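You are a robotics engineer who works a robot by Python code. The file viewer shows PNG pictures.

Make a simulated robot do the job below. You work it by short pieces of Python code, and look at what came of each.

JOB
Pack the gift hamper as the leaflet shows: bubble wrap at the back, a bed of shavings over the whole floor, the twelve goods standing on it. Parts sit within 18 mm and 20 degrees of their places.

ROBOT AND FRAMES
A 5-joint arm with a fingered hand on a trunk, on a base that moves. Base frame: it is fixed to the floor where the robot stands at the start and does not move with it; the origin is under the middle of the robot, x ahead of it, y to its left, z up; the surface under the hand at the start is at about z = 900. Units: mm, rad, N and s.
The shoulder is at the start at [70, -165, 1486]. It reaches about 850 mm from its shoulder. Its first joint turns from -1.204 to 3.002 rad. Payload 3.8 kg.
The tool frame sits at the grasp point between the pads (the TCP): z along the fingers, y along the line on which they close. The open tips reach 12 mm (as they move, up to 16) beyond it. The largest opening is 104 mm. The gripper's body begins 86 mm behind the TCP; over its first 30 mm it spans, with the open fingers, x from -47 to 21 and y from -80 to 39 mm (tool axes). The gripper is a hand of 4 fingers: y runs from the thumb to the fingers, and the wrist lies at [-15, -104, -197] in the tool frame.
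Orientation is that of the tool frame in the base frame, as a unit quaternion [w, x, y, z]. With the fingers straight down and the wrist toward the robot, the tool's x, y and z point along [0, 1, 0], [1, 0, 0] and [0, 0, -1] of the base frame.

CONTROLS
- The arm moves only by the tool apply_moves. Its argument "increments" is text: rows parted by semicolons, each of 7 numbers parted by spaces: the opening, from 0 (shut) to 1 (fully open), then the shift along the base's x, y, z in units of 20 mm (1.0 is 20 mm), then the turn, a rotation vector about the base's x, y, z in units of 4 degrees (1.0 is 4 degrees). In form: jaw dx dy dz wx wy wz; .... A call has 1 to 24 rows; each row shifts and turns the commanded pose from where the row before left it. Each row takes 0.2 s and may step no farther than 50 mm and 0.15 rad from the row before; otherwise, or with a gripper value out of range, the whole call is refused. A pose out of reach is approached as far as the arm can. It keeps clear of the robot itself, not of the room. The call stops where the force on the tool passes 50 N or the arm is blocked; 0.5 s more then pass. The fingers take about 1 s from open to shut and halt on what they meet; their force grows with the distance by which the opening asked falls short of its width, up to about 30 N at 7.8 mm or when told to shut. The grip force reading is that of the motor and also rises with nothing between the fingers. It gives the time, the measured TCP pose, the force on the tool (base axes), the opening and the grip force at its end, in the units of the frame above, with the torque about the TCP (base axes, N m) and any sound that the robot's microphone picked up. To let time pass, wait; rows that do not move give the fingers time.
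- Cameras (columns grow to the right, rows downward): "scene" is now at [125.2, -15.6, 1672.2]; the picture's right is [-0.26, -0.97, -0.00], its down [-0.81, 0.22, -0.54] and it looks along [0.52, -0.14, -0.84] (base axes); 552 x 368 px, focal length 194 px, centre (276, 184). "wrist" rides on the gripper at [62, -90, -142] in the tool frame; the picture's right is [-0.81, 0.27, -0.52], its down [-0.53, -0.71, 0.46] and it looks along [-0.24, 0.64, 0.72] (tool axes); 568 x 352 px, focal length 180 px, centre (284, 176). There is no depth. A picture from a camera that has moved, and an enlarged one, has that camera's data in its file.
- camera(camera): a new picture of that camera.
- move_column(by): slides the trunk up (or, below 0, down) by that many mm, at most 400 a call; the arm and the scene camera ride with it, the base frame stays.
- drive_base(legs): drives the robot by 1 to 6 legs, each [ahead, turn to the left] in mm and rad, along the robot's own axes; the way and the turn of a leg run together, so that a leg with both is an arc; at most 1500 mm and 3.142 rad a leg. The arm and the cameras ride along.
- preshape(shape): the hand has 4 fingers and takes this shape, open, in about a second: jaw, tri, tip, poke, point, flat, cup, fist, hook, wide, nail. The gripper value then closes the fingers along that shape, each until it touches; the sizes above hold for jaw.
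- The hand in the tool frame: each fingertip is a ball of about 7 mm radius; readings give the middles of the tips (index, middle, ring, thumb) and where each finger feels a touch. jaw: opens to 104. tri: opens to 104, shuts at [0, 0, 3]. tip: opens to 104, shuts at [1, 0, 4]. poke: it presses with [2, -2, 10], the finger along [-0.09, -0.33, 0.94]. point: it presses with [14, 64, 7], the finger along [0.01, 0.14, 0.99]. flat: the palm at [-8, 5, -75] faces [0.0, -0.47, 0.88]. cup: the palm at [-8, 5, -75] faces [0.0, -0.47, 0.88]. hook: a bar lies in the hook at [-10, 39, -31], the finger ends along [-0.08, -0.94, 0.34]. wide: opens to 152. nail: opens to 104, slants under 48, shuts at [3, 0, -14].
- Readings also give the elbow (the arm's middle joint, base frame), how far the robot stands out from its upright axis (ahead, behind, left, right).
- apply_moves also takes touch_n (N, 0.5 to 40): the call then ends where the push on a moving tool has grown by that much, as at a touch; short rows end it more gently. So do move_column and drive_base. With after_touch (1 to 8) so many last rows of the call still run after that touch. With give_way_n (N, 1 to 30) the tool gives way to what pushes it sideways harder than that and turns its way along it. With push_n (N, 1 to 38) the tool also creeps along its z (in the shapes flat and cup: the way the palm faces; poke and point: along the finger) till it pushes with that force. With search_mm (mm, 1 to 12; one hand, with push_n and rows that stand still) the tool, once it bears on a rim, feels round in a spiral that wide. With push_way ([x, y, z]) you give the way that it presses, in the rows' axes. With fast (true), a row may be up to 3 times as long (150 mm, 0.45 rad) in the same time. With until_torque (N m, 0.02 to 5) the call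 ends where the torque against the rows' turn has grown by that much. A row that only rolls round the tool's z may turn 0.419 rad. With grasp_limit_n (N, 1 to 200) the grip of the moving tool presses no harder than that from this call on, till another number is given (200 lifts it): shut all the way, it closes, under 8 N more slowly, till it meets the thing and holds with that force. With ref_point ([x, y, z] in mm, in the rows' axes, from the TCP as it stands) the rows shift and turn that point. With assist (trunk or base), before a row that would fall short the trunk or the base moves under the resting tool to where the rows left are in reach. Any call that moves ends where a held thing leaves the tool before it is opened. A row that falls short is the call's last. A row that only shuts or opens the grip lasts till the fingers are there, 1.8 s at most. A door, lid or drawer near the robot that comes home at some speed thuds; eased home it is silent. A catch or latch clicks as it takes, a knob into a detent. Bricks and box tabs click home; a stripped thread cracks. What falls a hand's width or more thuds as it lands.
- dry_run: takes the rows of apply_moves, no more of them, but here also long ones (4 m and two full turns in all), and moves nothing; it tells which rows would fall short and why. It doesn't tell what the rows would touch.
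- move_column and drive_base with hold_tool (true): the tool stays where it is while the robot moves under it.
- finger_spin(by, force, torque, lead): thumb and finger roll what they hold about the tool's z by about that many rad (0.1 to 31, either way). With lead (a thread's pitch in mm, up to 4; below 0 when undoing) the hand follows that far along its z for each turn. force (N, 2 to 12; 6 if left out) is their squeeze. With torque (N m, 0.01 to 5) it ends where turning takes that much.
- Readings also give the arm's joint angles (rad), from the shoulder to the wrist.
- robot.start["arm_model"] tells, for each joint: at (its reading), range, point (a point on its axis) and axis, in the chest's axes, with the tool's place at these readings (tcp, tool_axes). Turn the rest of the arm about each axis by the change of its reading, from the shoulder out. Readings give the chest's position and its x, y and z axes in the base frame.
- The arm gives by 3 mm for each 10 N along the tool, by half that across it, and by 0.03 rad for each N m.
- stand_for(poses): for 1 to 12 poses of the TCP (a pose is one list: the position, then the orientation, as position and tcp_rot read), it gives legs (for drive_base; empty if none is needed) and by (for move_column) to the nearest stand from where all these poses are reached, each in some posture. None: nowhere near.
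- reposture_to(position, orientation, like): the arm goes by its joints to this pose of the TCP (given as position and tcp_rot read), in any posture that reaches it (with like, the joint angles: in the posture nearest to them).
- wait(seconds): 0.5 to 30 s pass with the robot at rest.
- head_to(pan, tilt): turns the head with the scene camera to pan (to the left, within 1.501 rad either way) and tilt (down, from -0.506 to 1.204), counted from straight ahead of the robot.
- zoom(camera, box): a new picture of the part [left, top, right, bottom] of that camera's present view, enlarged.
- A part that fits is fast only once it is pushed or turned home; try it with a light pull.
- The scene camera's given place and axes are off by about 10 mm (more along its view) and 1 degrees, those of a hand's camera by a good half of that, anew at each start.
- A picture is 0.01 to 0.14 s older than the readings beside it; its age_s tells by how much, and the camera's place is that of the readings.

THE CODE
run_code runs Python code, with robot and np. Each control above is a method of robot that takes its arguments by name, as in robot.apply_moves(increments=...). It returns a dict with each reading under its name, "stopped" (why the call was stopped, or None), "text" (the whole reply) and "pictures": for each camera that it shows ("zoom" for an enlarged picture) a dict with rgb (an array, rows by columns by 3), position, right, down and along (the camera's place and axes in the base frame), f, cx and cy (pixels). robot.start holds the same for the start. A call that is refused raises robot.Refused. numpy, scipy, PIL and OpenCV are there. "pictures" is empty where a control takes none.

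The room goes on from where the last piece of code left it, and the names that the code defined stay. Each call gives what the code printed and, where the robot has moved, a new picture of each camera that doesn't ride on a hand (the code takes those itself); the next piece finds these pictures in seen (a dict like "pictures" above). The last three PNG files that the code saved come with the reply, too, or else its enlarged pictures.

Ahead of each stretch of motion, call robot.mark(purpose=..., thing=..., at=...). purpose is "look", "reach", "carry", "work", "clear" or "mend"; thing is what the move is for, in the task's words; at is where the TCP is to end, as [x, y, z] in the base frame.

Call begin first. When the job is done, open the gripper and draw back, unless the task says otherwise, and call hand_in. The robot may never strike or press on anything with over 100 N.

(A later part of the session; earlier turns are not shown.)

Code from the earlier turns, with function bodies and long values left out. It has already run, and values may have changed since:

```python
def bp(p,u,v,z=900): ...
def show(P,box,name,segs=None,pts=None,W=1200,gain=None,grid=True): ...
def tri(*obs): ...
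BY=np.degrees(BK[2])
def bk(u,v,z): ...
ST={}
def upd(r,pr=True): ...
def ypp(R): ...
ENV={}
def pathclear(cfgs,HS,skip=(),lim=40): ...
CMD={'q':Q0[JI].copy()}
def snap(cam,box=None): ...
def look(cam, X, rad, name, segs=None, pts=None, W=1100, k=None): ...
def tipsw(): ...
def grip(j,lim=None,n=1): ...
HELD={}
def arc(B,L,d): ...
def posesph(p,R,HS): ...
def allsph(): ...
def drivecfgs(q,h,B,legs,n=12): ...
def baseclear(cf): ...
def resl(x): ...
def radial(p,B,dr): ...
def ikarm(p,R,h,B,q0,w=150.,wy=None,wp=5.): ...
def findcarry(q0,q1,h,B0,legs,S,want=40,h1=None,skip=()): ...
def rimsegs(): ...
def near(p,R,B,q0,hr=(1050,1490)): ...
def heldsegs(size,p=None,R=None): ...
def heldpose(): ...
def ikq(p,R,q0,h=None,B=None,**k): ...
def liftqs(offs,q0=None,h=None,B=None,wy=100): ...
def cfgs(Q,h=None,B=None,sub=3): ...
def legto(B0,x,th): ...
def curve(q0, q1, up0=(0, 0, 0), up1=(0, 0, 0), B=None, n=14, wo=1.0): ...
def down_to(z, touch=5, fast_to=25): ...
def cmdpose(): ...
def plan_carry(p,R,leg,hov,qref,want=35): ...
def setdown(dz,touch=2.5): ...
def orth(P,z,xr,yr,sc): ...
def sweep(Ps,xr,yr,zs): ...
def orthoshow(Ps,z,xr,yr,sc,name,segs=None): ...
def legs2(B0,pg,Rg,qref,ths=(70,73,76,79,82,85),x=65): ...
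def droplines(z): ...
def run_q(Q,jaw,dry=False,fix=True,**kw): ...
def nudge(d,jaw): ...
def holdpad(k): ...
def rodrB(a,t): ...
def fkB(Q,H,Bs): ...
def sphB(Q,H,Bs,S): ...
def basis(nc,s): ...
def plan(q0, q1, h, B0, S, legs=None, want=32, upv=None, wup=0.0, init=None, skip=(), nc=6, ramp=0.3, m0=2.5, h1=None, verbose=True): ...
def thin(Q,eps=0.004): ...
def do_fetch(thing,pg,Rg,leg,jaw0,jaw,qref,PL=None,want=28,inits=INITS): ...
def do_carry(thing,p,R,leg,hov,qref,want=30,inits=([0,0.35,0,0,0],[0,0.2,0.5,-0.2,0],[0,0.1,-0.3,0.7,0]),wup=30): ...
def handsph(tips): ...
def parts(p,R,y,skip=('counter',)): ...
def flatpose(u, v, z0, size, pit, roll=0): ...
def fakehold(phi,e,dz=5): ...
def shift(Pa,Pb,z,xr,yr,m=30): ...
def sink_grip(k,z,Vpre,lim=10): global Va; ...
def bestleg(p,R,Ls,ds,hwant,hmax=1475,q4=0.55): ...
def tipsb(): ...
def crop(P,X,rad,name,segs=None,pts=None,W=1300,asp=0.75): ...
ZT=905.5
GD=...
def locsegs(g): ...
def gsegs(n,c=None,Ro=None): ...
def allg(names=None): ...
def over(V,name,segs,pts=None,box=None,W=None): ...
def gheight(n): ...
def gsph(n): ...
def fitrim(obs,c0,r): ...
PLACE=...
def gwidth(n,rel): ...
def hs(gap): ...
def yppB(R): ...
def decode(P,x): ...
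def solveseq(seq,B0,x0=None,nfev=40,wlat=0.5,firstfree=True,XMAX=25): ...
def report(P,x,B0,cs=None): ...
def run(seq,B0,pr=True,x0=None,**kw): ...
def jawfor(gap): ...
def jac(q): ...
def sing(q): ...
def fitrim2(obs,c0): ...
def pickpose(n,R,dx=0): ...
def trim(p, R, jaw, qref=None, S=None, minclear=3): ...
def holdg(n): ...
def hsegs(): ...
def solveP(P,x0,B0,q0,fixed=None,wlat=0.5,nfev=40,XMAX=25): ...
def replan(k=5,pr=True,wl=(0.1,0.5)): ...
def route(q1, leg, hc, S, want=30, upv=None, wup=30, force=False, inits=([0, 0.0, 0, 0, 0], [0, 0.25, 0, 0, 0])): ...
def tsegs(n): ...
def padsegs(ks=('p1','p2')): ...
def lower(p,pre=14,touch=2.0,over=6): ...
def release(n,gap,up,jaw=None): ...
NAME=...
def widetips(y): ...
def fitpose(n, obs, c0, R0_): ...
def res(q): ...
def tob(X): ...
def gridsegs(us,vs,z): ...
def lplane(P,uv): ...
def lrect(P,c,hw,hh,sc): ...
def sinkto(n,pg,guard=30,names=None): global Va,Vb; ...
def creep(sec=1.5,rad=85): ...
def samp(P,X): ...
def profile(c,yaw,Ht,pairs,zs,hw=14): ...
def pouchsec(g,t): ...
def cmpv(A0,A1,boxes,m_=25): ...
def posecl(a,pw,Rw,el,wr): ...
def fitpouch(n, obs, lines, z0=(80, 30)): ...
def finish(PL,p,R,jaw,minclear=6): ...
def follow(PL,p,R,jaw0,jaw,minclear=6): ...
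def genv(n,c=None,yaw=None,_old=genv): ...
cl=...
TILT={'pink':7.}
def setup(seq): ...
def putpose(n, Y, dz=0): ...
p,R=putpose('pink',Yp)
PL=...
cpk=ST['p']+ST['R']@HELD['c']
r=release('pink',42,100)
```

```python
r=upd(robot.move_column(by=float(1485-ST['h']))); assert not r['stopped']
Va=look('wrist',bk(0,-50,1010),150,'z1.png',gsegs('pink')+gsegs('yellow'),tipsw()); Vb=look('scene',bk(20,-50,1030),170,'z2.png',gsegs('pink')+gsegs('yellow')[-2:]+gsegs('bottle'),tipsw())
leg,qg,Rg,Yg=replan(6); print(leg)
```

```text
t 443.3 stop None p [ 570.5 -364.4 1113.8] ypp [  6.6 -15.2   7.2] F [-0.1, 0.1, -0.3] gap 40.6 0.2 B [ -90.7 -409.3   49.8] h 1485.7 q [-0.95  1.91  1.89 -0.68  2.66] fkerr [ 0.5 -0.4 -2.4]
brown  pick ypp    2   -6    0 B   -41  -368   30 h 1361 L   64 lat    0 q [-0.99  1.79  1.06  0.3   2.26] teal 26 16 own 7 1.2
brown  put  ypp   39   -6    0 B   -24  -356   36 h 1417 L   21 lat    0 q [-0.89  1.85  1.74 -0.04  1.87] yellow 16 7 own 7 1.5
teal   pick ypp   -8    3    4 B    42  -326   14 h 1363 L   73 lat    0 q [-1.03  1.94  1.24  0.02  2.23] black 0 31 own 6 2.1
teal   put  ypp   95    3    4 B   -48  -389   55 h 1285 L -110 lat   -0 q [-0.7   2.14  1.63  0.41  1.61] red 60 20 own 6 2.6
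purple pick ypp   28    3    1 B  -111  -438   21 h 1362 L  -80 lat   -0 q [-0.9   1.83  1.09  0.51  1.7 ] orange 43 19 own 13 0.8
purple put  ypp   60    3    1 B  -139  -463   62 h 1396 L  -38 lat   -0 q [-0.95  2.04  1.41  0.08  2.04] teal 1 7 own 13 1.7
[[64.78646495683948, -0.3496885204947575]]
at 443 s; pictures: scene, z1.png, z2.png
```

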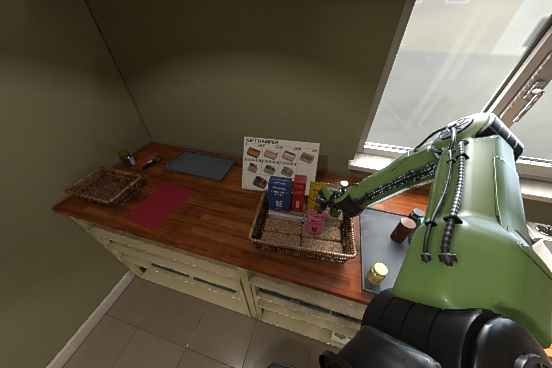

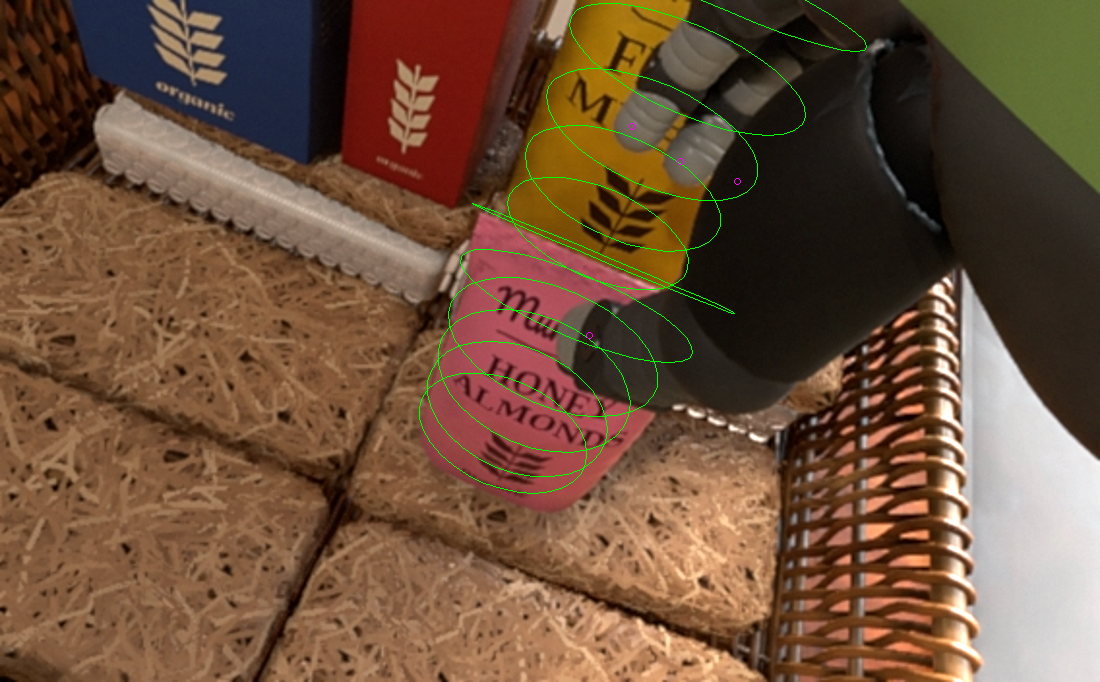

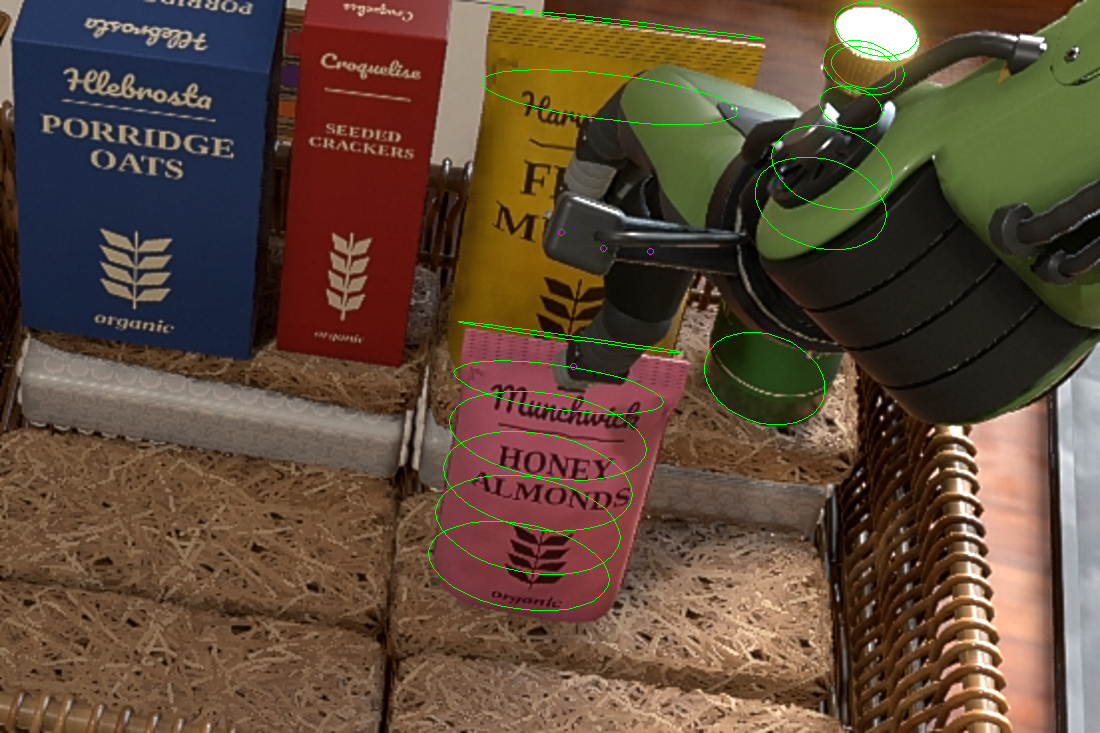

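```python
X,e=tri((Va,(479,211)),(Vb,(465,329))); print(tob(X).round(1),e)
X2=bp(Vb,687,361,X[2]); print(tob(X2).round(1))
cc=(X+X2)/2; GD['pink'].update(c=list(cc[:2]),yaw=float(np.degrees(np.arctan2(*(X-X2)[[1,0]]))-90)); ENV['pink']=genv('pink'); print(GD['pink'],tob(cc))
leg,qg,Rg,Yg=replan(6); print(leg)
n='brown'; pg=pickpose(n,Rg); B1=arc(ST['B'],*leg[0]); qg,hg=near(pg,Rg,B1,qg); print(pg,qg,hg,sing(qg))
print('down',pathclear([(qg,h,B1) for h in np.linspace(1485,hg,12)],hs(73)))
PL=route(qg,leg,ST['h'],handsph(widetips(28.5)),want=35,inits=([0,0.0,0,0,0],[0,0.25,0,0,0],[0,0.3,0.3,-0.3,0]))
print(PL['Q1'] is None, PL['p'][::4].round())
```

```text
[  -4.3  -13.2 1073.9] [0.4, 0.4]
[  -5.3  -94.7 1073.9]
{'k': 'pouch', 'c': [np.float64(582.1420642189211), np.float64(-367.7633092331976)], 'yaw': 3.84667719354114, 's': [47, 74, 146], 'top': 81, 'z': 932.0, 'done': True} [  -4.8  -54.  1073.9]
brown  pick ypp    2   -6    0 B   -41  -368   30 h 1361 L   64 lat    0 q [-0.99  1.79  1.06  0.3   2.26] teal 26 16 own 7 1.2
brown  put  ypp   39   -6    0 B   -24  -356   36 h 1417 L   21 lat    0 q [-0.89  1.85  1.74 -0.04  1.87] bottle 16 7 own 7 1.5
teal   pick ypp   -8    3    4 B    42  -326   14 h 1363 L   73 lat    0 q [-1.03  1.94  1.24  0.02  2.23] black 0 31 own 6 2.1
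teal   put  ypp   95    3    4 B   -48  -389   55 h 1285 L -110 lat   -0 q [-0.7   2.14  1.63  0.41  1.61] red 60 20 own 6 2.6
purple pick ypp   28    3    1 B  -111  -438   21 h 1362 L  -80 lat   -0 q [-0.9   1.83  1.09  0.51  1.7 ] orange 43 19 own 13 0.8
purple put  ypp   60    3    1 B  -139  -463   62 h 1396 L  -38 lat   -0 q [-0.95  2.04  1.41  0.08  2.04] teal 1 7 own 13 1.7
[[64.78634956477882, -0.34968841589115973]]
[ 656.47 -750.9  1008.68] [-0.99  1.79  1.06  0.29  2.25] 1362.2442452677474 (np.float64(0.38735311987715804), np.float64(0.8483628998554015), np.float64(0.2892387262029651))
down {'brown': (6.9, 'sph26', '11/11'), 'teal': (15.9, 'sph26', '11/11')}
   drive as it stands {'bottle': (16.8, 'sph16', '8/20'), 'red': (56.5, 'sph3', '0/20'), 'yellow': (23.5, 'sph15', '4/20'), 'pink': (30.7, 'sph10', '0/20')}
   plan cost 2510 viol 0.5 qc [-0.87  1.74  1.81 -0.38  2.65] of 53 {'bottle': (22.4, 25), 'yellow': (28.8, 23), 'pink': (8.8, 21)} tilt None zmax 1132.0
   plan cost 8685 viol 0.0 qc [-0.73  1.7   1.26  0.88  2.72] of 53 {'bottle': (29.6, 18), 'yellow': (10.7, 15), 'pink': (28.3, 10)} tilt None zmax 1211.0
   plan cost 8753 viol 1.4 qc [-0.64  1.88  1.55  0.07  1.6 ] of 53 {'red': (22.7, 10), 'yellow': (25.4, 7), 'pink': (30.7, 0)} tilt None zmax 1226.0
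False [[ 571. -365. 1116.]
 [ 568. -363. 1115.]
 [ 565. -362. 1114.]
 [ 562. -361. 1113.]
 [ 560. -361. 1111.]
 [ 555. -361. 1109.]
 [ 567. -406. 1108.]
 [ 580. -498. 1108.]
 [ 593. -565. 1105.]
 [ 620. -617. 1104.]
 [ 633. -651. 1107.]
 [ 643. -684. 1113.]
 [ 651. -722. 1122.]
 [ 657. -751. 1132.]]
at 443 s; pictures: none, as the robot has not moved
```

```python
def route(q1,leg,hc,S,want=30,upv=None,wup=30,force=False,inits=([0,0.0,0,0,0],[0,0.25,0,0,0]),m0=25):
    # drive as it stands and then the arm, if that is clear; else with an arm move first
    B0=ST['B']; B1=arc(B0,*leg[0]) if leg else B0; q0=CMD['q']
    cd=pathclear(drivecfgs(q0,hc,B0,leg,20),S,lim=60) if leg else {}
    print('   drive as it stands',cd)
    if not force and min([v[0] for v in cd.values()]+[99])>=want-10:
        PL=plan(q0,q1,hc,B1,S,None,want=want,upv=upv,wup=wup,init=inits,m0=m0); PL['Q1']=None
    else: PL=plan(q0,q1,hc,B0,S,leg,want=want,upv=upv,wup=wup,init=inits,m0=m0)
    PL.update(leg=leg,hc=hc,q1=q1,S=S); return PL
PL=route(qg,leg,ST['h'],handsph(widetips(28.5)),want=35,inits=([0,0.0,0,0,0],[0,0.1,0.2,-0.1,0]))
print(PL['Q1'] is None, PL['p'][::4].round())
```

```text
drive as it stands {'bottle': (16.8, 'sph16', '8/20'), 'red': (56.5, 'sph3', '0/20'), 'yellow': (23.5, 'sph15', '4/20'), 'pink': (30.7, 'sph10', '0/20')}
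   plan cost 3257 viol 0.4 qc [-0.87  1.8   1.96 -0.75  2.24] of 53 {'yellow': (28.8, 0), 'pink': (28.2, 7)} tilt None zmax 1132.0
   plan cost 6551 viol 0.0 qc [-1.07  1.92  2.02 -1.46  2.51] of 53 {'yellow': (28.8, 0), 'pink': (30.7, 0)} tilt None zmax 1164.0
False [[ 571. -365. 1116.]
 [ 566. -367. 1115.]
 [ 561. -369. 1115.]
 [ 558. -370. 1116.]
 [ 556. -372. 1117.]
 [ 554. -374. 1119.]
 [ 565. -418. 1119.]
 [ 577. -510. 1119.]
 [ 592. -575. 1113.]
 [ 623. -625. 1105.]
 [ 638. -657. 1105.]
 [ 648. -688. 1110.]
 [ 655. -723. 1120.]
 [ 657. -751. 1132.]]
at 443 s; pictures: none, as the robot has not moved
```

```python
robot.mark(purpose='reach',thing=NAME[n],at=pg.round().tolist())
j0=jawfor(42); h2=follow(PL,pg,Rg,j0,j0)
print(pathclear([(CMD['q'],ST['h'],ST['B'])],handsph(widetips(60)),lim=80))
Va=look('wrist',np.r_[GD[n]['c'],ZT+100],130,'z1.png',allg(['brown','teal','black']),tipsw()); Vb=look('scene',np.r_[GD[n]['c'],ZT+110],170,'z2.png',allg(['brown','teal','black']),tipsw())
```

```text
t 444.6 stop None p [ 553.8 -374.3 1118.4] ypp [18.8 -4.3 11.1] F [0.3, 0.2, 0.0] gap 40.6 0.1 B [ -90.9 -409.2   49.8] h 1485.7 q [-0.87  1.8   1.97 -0.75  2.24] fkerr [ 0.4 -1.1 -0.7]
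   > joints allow a turn about the tool's z of: [0.0, 0.0]
t 446.3 stop None p [ 575.1 -558.8 1118.7] ypp [-1.6 -4.4 11. ] F [0.2, -0.3, -0.6] gap 40.6 0.1 B [ -41.8 -367.8   29.5] h 1485.2 q [-0.87  1.8   1.96 -0.75  2.25] fkerr [-0.4 -0.3  0.2]
   q2 [-0.99  1.8   1.06  0.3   2.26] h 1359.7961950788783
   arm path 9 {}
t 448.2 stop None p [ 657.6 -751.4 1135.1] ypp [ 2.  -6.2  0.3] F [0.3, 0.4, 0.2] gap 40.6 0.0 B [ -41.  -367.7   29.5] h 1486.1 q [-0.99  1.8   1.06  0.3   2.26] fkerr [-0.1 -1.2 -0.6]
   > joints allow a turn about the tool's z of: [0.0, 0.0]
   off [  1.1  -0.5 126.4] turn [ 0.2 -0.1  0.2]
{}
at 448 s; pictures: scene, z1.png, z2.png
```

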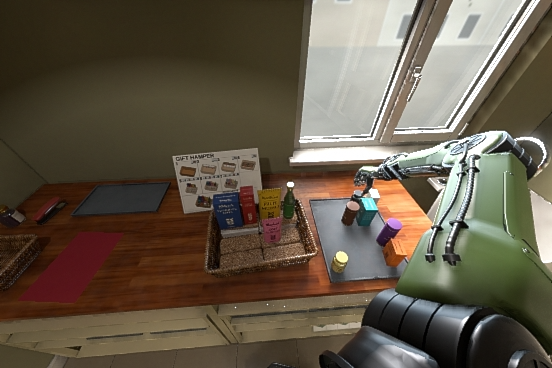

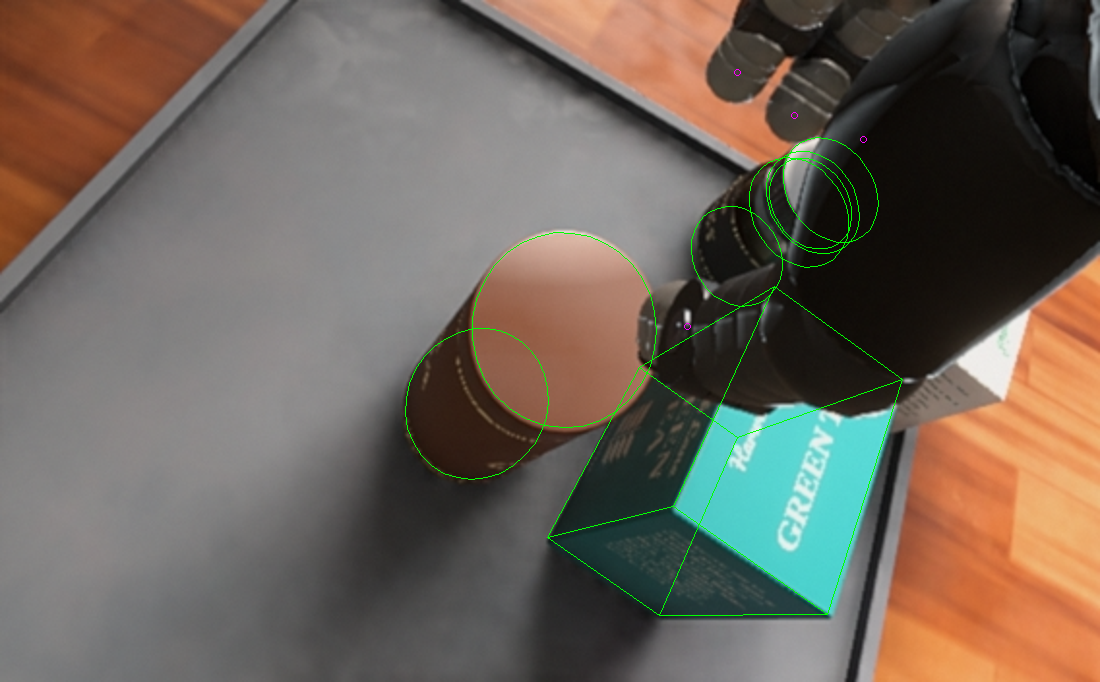

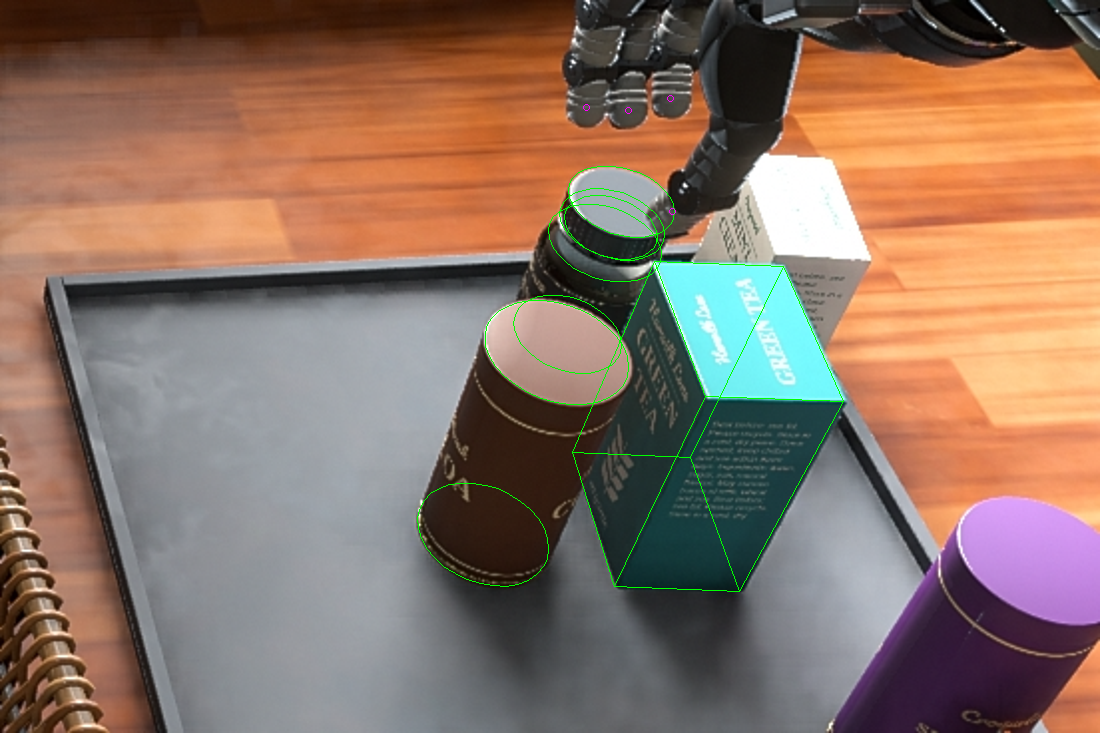

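```python
p_=snap('scene',[170,140,280,214]); show(p_,[0,0,552,368],'z1.png',W=1300,grid=False)
p_=snap('scene',[205,170,325,280]); show(p_,[0,0,p_['rgb'].shape[1],p_['rgb'].shape[0]],'z2.png',W=1000,grid=False)
import os; print(sorted(os.listdir('.')))
```

```text
['.link', '.mark', '.new', '.shown', 'm0.pkl', 'now.json', 'pics', 'printed.txt', 'tmp.png', 'w.png', 'w0.png', 'z1.png', 'z2.png', 'z3.png']
at 448 s; pictures: z1.png, z2.png
```

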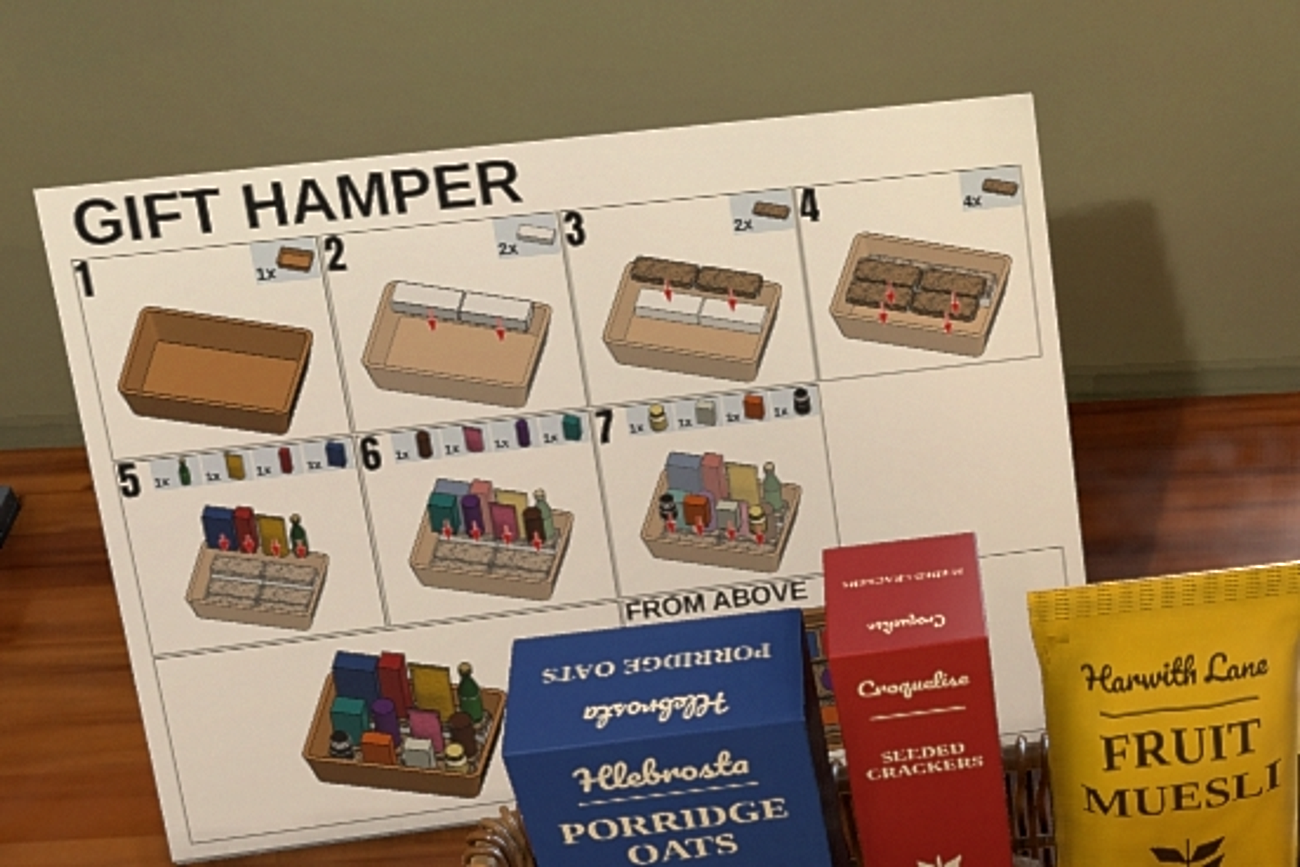

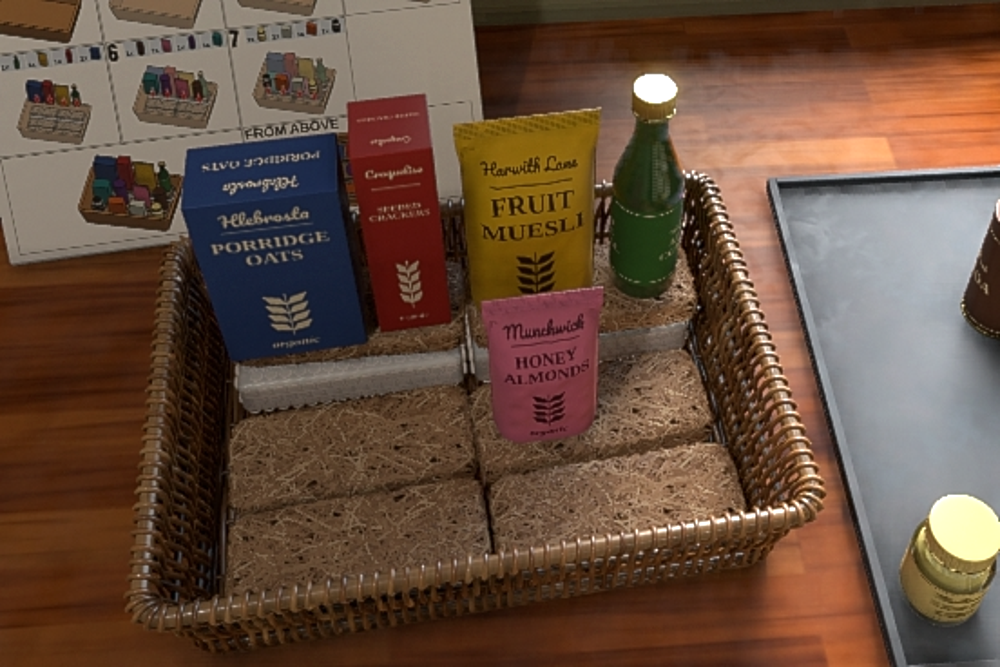

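```python
cl=pathclear([(CMD['q'],h,ST['B']) for h in np.linspace(ST['h'],h2,12)],hs(104)); print(cl); assert min(v[0] for v in cl.values())>8
r=upd(robot.preshape(shape='tri')); print(r['fingertips'])
r=sinkto('brown',pg,guard=30,names=['brown','teal'])
```

```text
{'brown': (7.2, 'sph26', '11/11'), 'teal': (16.3, 'sph26', '11/11')}
Traceback (most recent call last):
  File "code223", line 1, in <module>
    cl=pathclear([(CMD['q'],h,ST['B']) for h in np.linspace(ST['h'],h2,12)],hs(104)); print(cl); assert min(v[0] for v in cl.values())>8
                                                                                                        ^^^^^^^^^^^^^^^^^^^^^^^^^^^^^^^^
AssertionError
at 448 s; pictures: none, as the robot has not moved
```

```python
r=upd(robot.preshape(shape='tri')); print(r['fingertips'])
r=sinkto('brown',pg,guard=30,names=['brown','teal'])
```

```text
t 449.1 stop None p [ 657.7 -751.2 1134.8] ypp [ 1.7 -6.   0.3] F [-0.2, 0.1, -0.3] gap 95.6 0.1 B [ -41.1 -367.7   29.5] h 1486.1 q [-0.99  1.8   1.06  0.29  2.26] fkerr [-0.5 -2.2 -0.9]
[[9.4, 58.1, 3.0], [-9.0, 57.1, 4.3], [-24.7, -6.2, -51.0], [-0.1, -58.6, 0.9]]
t 450.9 stop None p [ 657.3 -750.7 1039.8] ypp [ 1.8 -6.1  0.3] F [1.6, -0.4, 1.1] gap 95.6 0.1 B [ -41.8 -369.    29.5] h 1389.6 q [-0.99  1.8   1.06  0.29  2.26] fkerr [-1.  -0.6 -0.3]
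t 453.3 stop None p [ 658.3 -750.5 1007.6] ypp [ 1.8 -6.1  0.3] F [0.2, 0.4, -0.4] gap 95.6 0.0 B [ -41.9 -369.1   29.5] h 1358.9 q [-0.99  1.8   1.06  0.29  2.26] fkerr [-0.   0.2 -2.1]
   off [ 1.8  0.4 -1.1]
at 454 s; pictures: scene, z1.png, z2.png
```

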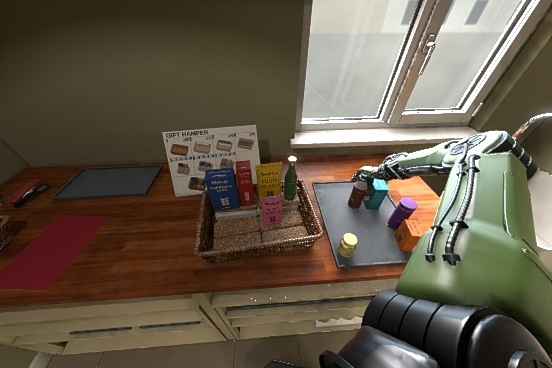

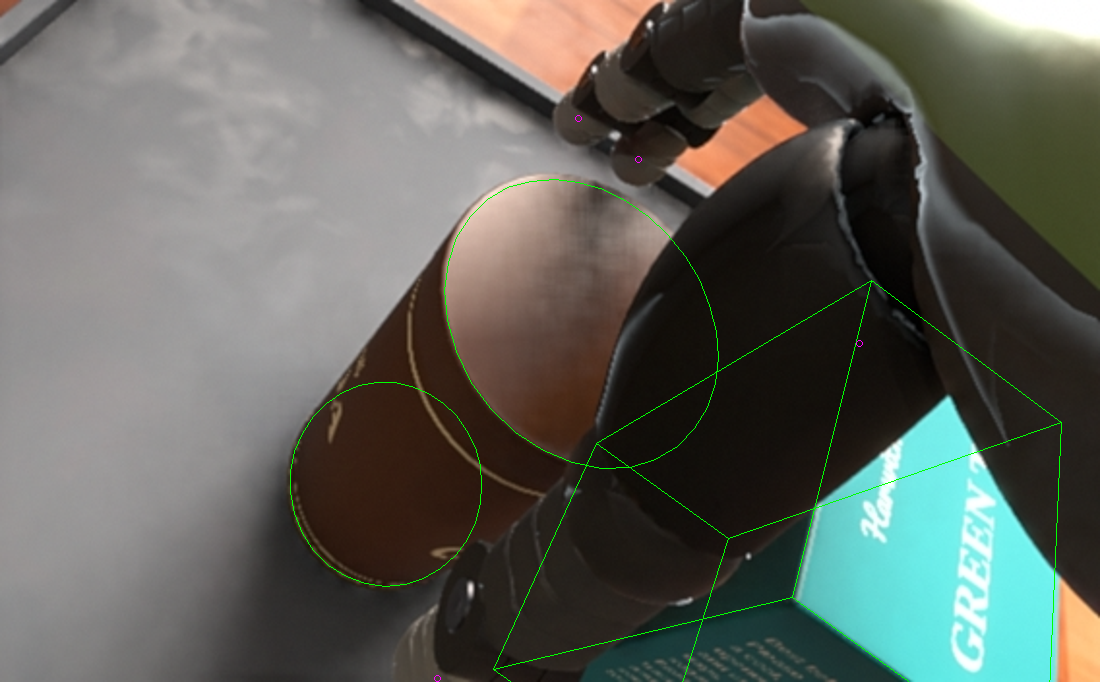

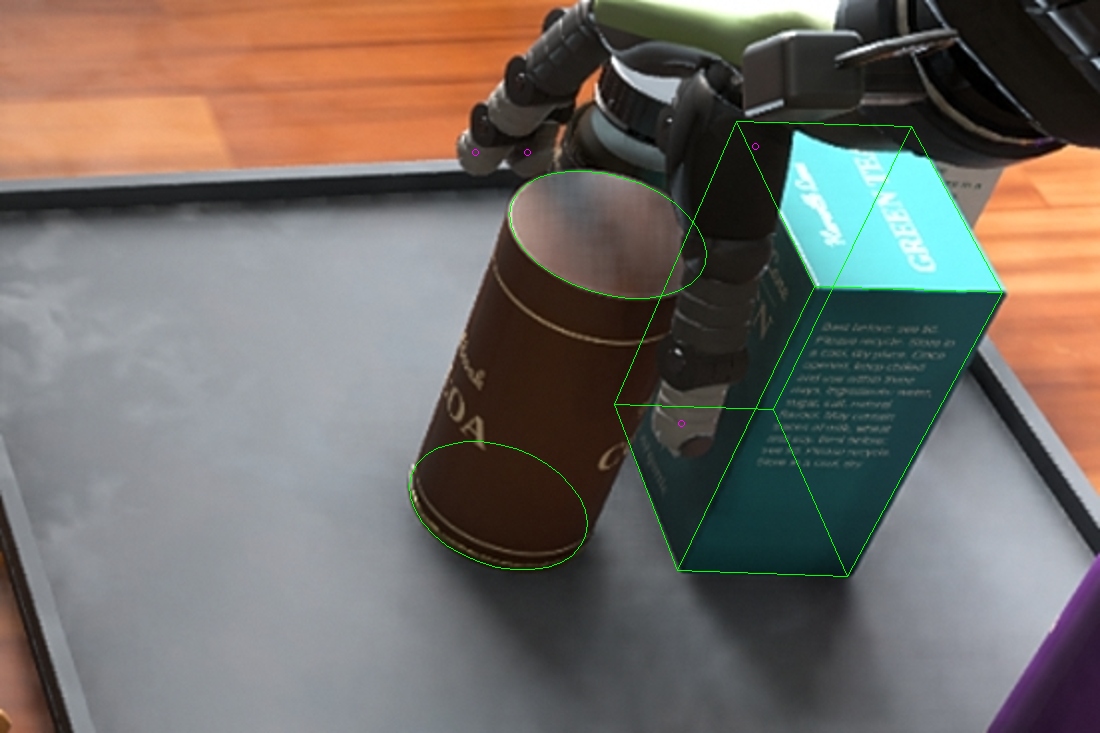

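```python
r=grip(0,20,7); holdg('brown')
Va=look('wrist',ST['p'],85,'z1.png',hsegs(),tipsw()); Vb=look('scene',ST['p']-[0,0,40],110,'z2.png',hsegs(),tipsw())
leg,qp,Rp,Yp=replan(5); print(leg)
p,R=putpose('brown',Yp); B1=arc(ST['B'],*leg[0]); qp,hp=near(p,R,B1,qp); print(qp,hp,sing(qp))
print('down held',pathclear([(qp,h,B1) for h in np.linspace(1485,hp,15)],allsph()))
print('up open',pathclear([(qp,h,B1) for h in np.linspace(1485,hp,15)],hs(64)))
```

```text
t 459.4 stop None p [ 658.  -750.6 1007.6] ypp [ 1.8 -6.1  0.3] F [0.2, -0.4, -0.8] gap 45.1 19.8 B [ -41.8 -369.1   29.5] h 1359.2 q [-0.99  1.8   1.06  0.29  2.26] fkerr [ 0.2  0.7 -1.8]
   > mean force: [0.2, 0.01, -0.12]
   > touch: [[8.3, 25.3, 3.5], [-6.7, 24.6, 4.1], -, [-0.2, -30.0, 3.3]]
   > joints allow a turn about the tool's z of: [0.0, 0.0]
   tips [[8.9, 28.2, 4.0], [-8.4, 29.5, 3.9], [-24.6, -5.5, -64.1], [0.0, -33.7, 2.6]]
brown  put  ypp   40   -6    0 B   -25  -358   36 h 1416 L   20 lat    0 q [-0.89  1.85  1.73 -0.03  1.86] bottle 16 7 own 7 1.5
teal   pick ypp   -8    3    4 B    42  -326   14 h 1363 L   74 lat    0 q [-1.03  1.94  1.24  0.02  2.23] black 0 31 own 6 2.1
teal   put  ypp   95    3    4 B   -48  -389   55 h 1284 L -110 lat    0 q [-0.69  2.14  1.63  0.41  1.61] red 60 20 own 6 2.6
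purple pick ypp   28    4    1 B  -113  -440   21 h 1361 L  -83 lat    0 q [-0.9   1.83  1.09  0.5   1.7 ] orange 43 19 own 13 0.8
purple put  ypp   60    4    1 B  -141  -464   62 h 1395 L  -36 lat    0 q [-0.95  2.04  1.41  0.08  2.04] teal 1 7 own 13 1.7
[[20.335197817591165, 0.11184754487849358]]
[-0.89  1.85  1.74 -0.04  1.87] 1414.657287103744 (np.float64(0.39440398710569113), np.float64(0.8345966119018018), np.float64(0.37367741947275057))
down held {'basket': (23.9, 'sph72', '14/14'), 'bottle': (8.2, 'sph16', '13/14'), 'yellow': (8.7, 'sph16', '12/14'), 'pink': (14.4, 'sph2', '14/14'), 'p1': (24.4, 'sph75', '11/14'), 'b1': (22.7, 'sph75', '14/14'), 'm1': (-5.3, 'sph75', '14/14'), 'f1': (18.4, 'sph70', '14/14'), 'floor': (16.7, 'sph75', '14/14'), 'counter': (26.7, 'sph75', '14/14')}
up open {'bottle': (6.6, 'sph16', '13/14'), 'yellow': (5.6, 'sph16', '10/14'), 'pink': (12.7, 'sph0', '14/14'), 'basket': (39.1, 'sph44', '14/14')}
at 459 s; pictures: scene, z1.png, z2.png
```

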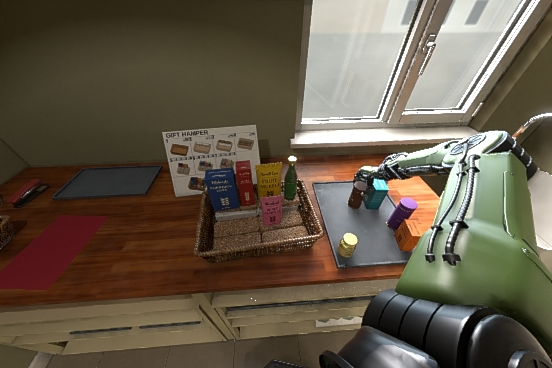

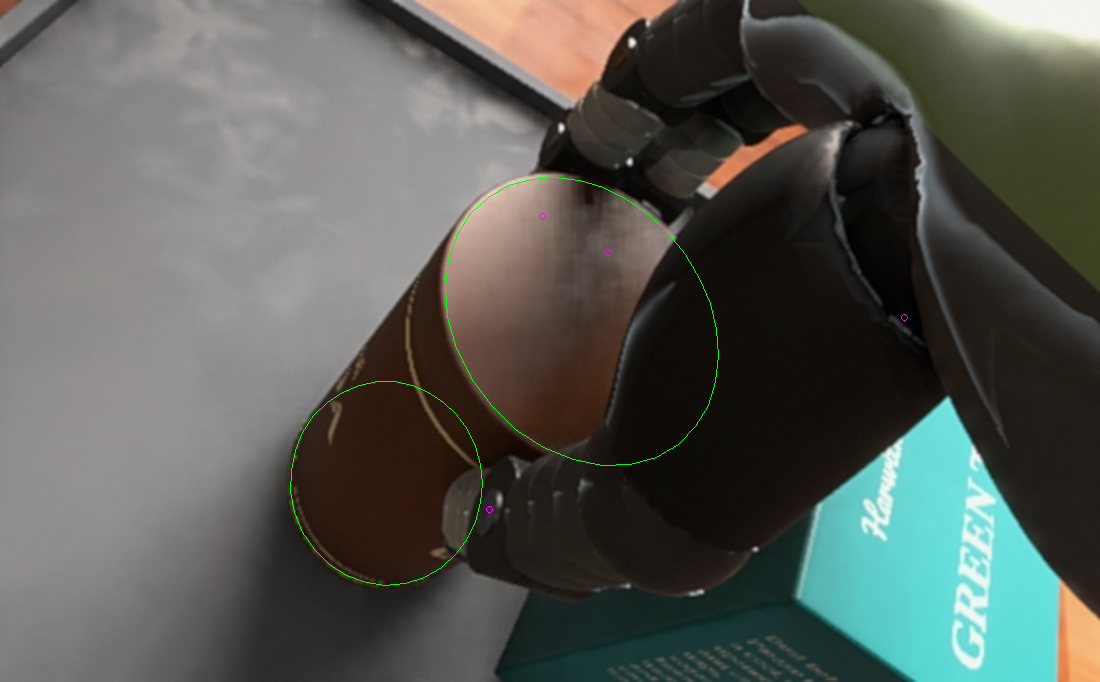

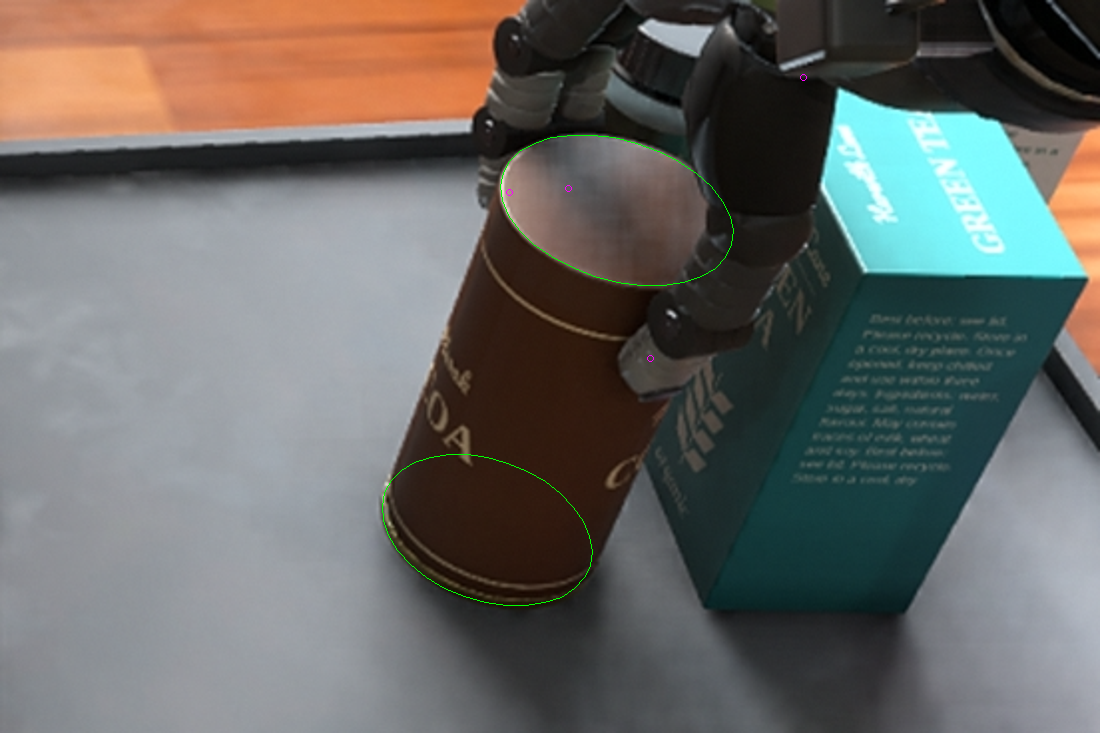

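```python
TILT['brown']=2.5; PLACE['brown']=(-6,-141,932.0)
p,R=putpose('brown',Yp); qp,hp=near(p,R,B1,qp); print(p,ypp(R),qp,hp,sing(qp))
print('down held',pathclear([(qp,h,B1) for h in np.linspace(1485,hp,15)],allsph()))
print('up open',pathclear([(qp,h,B1) for h in np.linspace(1485,hp,15)],hs(62)))
print('lift',pathclear([(CMD['q'],h,ST['B']) for h in np.linspace(ST['h'],1485,12)],allsph()))
robot.mark(purpose='carry',thing=NAME['brown'],at=p.round().tolist())
r=upd(robot.move_column(by=float(1485-ST['h']))); assert not r['stopped']; print(r['fingertips'])
Va=look('wrist',ST['p'],85,'z1.png',hsegs(),tipsw()); Vb=look('scene',ST['p']-[0,0,40],110,'z2.png',hsegs(),tipsw())
PL=route(qp,leg,ST['h'],allsph(),upv=HELD['R'][:,2],wup=80,want=35,inits=([0,0.0,0,0,0],[0,0.15,0.1,0,0]))
print(PL['Q1'] is None, PL['p'][::4].round())
```

```text
[ 584.21 -454.45 1034.96] [39.7 -4.6  2.4] [-0.86  1.8   1.77 -0.09  1.8 ] 1418.4917743975145 (np.float64(0.37940188867294894), np.float64(0.7999279083950592), np.float64(0.3579447771895399))
down held {'basket': (23.1, 'sph72', '14/14'), 'bottle': (12.8, 'sph16', '13/14'), 'yellow': (11.9, 'sph16', '13/14'), 'pink': (13.6, 'sph3', '14/14'), 'p1': (25.1, 'sph74', '7/14'), 'b1': (23.1, 'sph74', '12/14'), 'm1': (-4.4, 'sph75', '14/14'), 'f1': (18.2, 'sph70', '14/14'), 'floor': (17.6, 'sph75', '14/14'), 'counter': (27.6, 'sph75', '14/14')}
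up open {'bottle': (11.1, 'sph16', '13/14'), 'yellow': (8.7, 'sph16', '13/14'), 'pink': (12.0, 'sph1', '14/14'), 'basket': (38.4, 'sph44', '14/14')}
lift {'counter': (0.8, 'sph75', '0/11'), 'teal': (14.4, 'sph26', '0/11')}
t 461.4 stop None p [ 659.1 -751.1 1133.4] ypp [ 1.8 -6.1  0.3] F [-0.6, 0.2, -2.8] gap 44.8 19.5 B [ -40.7 -368.9   29.5] h 1485.0 q [-0.99  1.8   1.06  0.29  2.26] fkerr [ 0.5 -0.9 -1.2]
   > touch: [[8.4, 24.9, 4.1], [-6.7, 24.6, 3.9], -, [-0.9, -28.4, 3.0]]
[[8.9, 28.2, 4.0], [-8.4, 29.5, 3.9], [-24.4, -4.1, -65.3], [0.0, -33.7, 2.6]]
   drive as it stands {'teal': (21.7, 'sph73', '0/20')}
   plan cost 4261 viol 0.4 qc [-0.9   1.82  1.15  0.85  1.47] of 53 {'teal': (21.7, 0), 'bottle': (19.1, 52), 'yellow': (20.3, 50), 'pink': (19.1, 52)} tilt 6.165415303485482 zmax 1151.0
   plan cost 4425 viol 0.9 qc [-0.9   1.83  1.21  0.89  1.4 ] of 53 {'teal': (21.7, 0), 'bottle': (19.1, 52), 'yellow': (20.2, 48), 'pink': (19.1, 52)} tilt 6.025483652345786 zmax 1150.0
False [[ 658. -752. 1134.]
 [ 651. -739. 1137.]
 [ 642. -721. 1140.]
 [ 632. -705. 1143.]
 [ 620. -688. 1146.]
 [ 595. -656. 1150.]
 [ 595. -623. 1151.]
 [ 617. -582. 1151.]
 [ 611. -543. 1150.]
 [ 590. -500. 1146.]
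 [ 587. -478. 1137.]
 [ 586. -465. 1124.]
 [ 586. -457. 1109.]
 [ 585. -454. 1102.]]
at 461 s; pictures: scene, z1.png, z2.png
```

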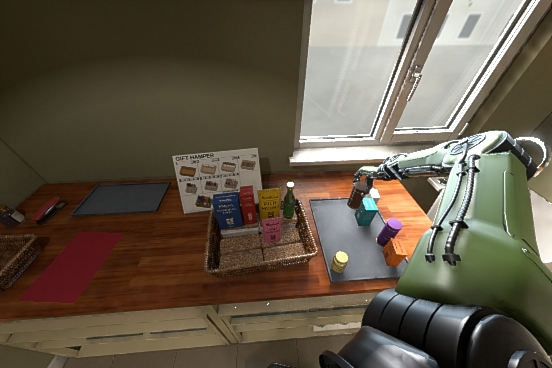

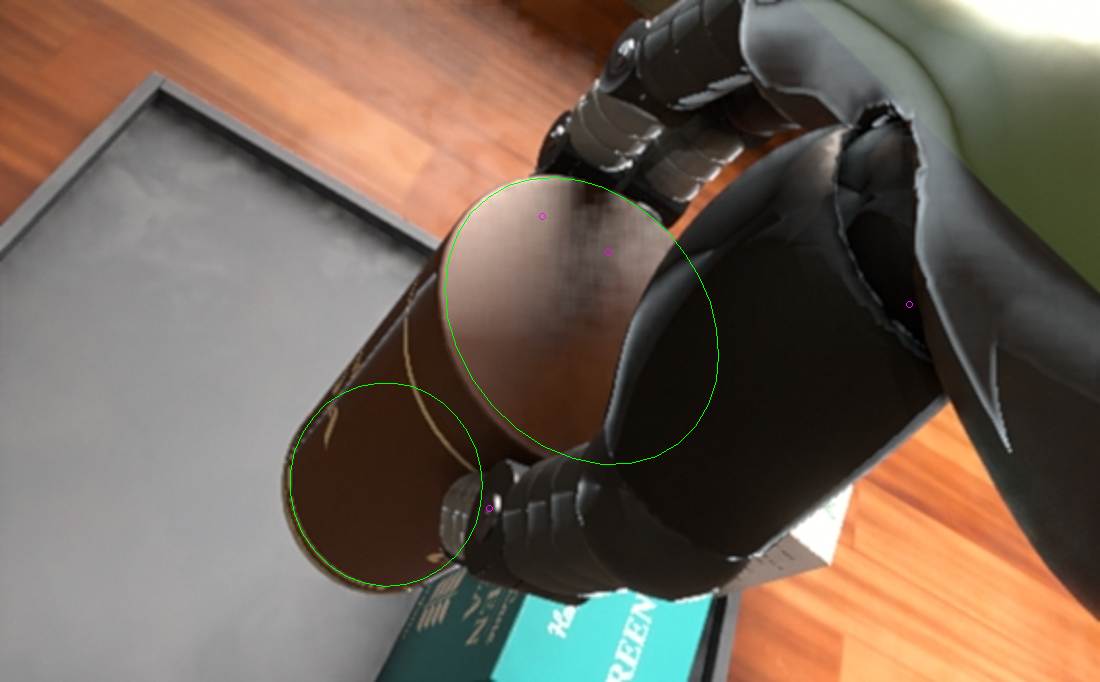

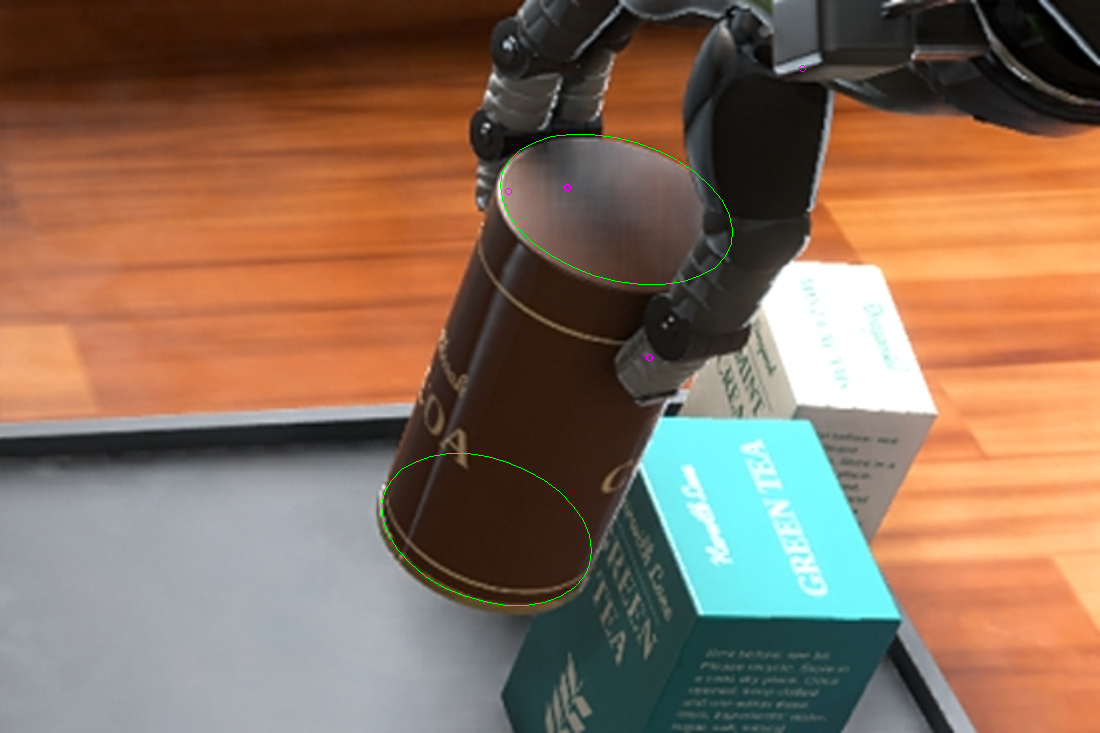

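```python
HELD['c']=HELD['c']+ST['R'].T@np.array([-0.8,0.6,-0.5])
p,R=putpose('brown',Yp); qp,hp=near(p,R,B1,qp)
PL=route(qp,leg,ST['h'],allsph(),upv=HELD['R'][:,2],wup=80,want=31,inits=([0,0.0,0,0,0],[0,0.15,0.1,0,0]))
print(PL['Q1'] is None, PL['p'][::3].round()); assert PL['viol']<3
h2=follow(PL,p,R,0,0); heldpose(); print(ST['fingertips'])
sg=hsegs()+tsegs('brown')+allg(['bottle'])+gsegs('pink')[-1:]
Va=look('wrist',ST['p']+ST['R']@[0,0,40],130,'z1.png',sg,tipsw()); Vb=look('scene',ST['p']-[0,0,50],160,'z2.png',sg,tipsw())
```

```text
drive as it stands {'teal': (22.1, 'sph73', '0/20')}
   plan cost 5609 viol 0.7 qc None of 34 {'bottle': (18.5, 33), 'yellow': (19.6, 31), 'pink': (19.1, 33)} tilt 9.639686021171514 zmax 1145.0
   plan cost 7780 viol 1.4 qc None of 34 {'bottle': (18.5, 33), 'yellow': (19.9, 33), 'pink': (19.1, 33)} tilt 19.215805858750752 zmax 1144.0
True [[ 713. -661. 1134.]
 [ 707. -650. 1134.]
 [ 693. -627. 1135.]
 [ 676. -604. 1138.]
 [ 657. -582. 1141.]
 [ 633. -559. 1144.]
 [ 606. -535. 1145.]
 [ 587. -509. 1144.]
 [ 582. -485. 1136.]
 [ 585. -467. 1120.]
 [ 587. -457. 1106.]
 [ 586. -454. 1102.]]
t 463.0 stop None p [ 714.  -659.6 1132.5] ypp [ 8.1 -6.   0.3] F [0.1, -0.5, -1.7] gap 44.2 20.3 B [ -24.7 -357.    35.9] h 1485.1 q [-0.99  1.8   1.06  0.29  2.26] fkerr [ 1.9 -1.  -1.5]
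   > touch: [[8.6, 25.6, 4.0], [-6.0, 25.2, 3.4], -, [-0.1, -30.0, 3.3]]
   q2 [-0.86  1.8   1.77 -0.09  1.8 ] h 1418.910975520837
   arm path 21 {'pink': (19.2, 'sph78', '60/60'), 'yellow': (20.6, 'sph16', '56/60'), 'bottle': (19.2, 'sph16', '60/60')}
t 467.5 stop None p [ 585.1 -455.2 1101.9] ypp [39.6 -4.9  2.5] F [-0.2, -0.5, -0.9] gap 44.0 20.2 B [ -24.9 -357.3   35.9] h 1485.1 q [-0.86  1.79  1.77 -0.09  1.8 ] fkerr [ 0.3 -0.6 -0.1]
   > touch: [[7.8, 25.4, 4.2], [-6.7, 24.7, 3.9], -, [-0.2, -28.4, 3.2]]
   > joints allow a turn about the tool's z of: [0.0, 0.0]
   off [-0.1 -0.8 66.4] turn [ 0.3  0.  -0.1]
   held at u,v,z [  -6.2 -141.3  999.3] yaw,pitch,roll [33.1 -2.2 -1.1] lowest 993.8
[[8.9, 28.2, 4.0], [-8.4, 29.5, 3.9], [-24.4, -4.1, -65.3], [0.0, -33.7, 2.6]]
at 467 s; pictures: scene, z1.png, z2.png
```

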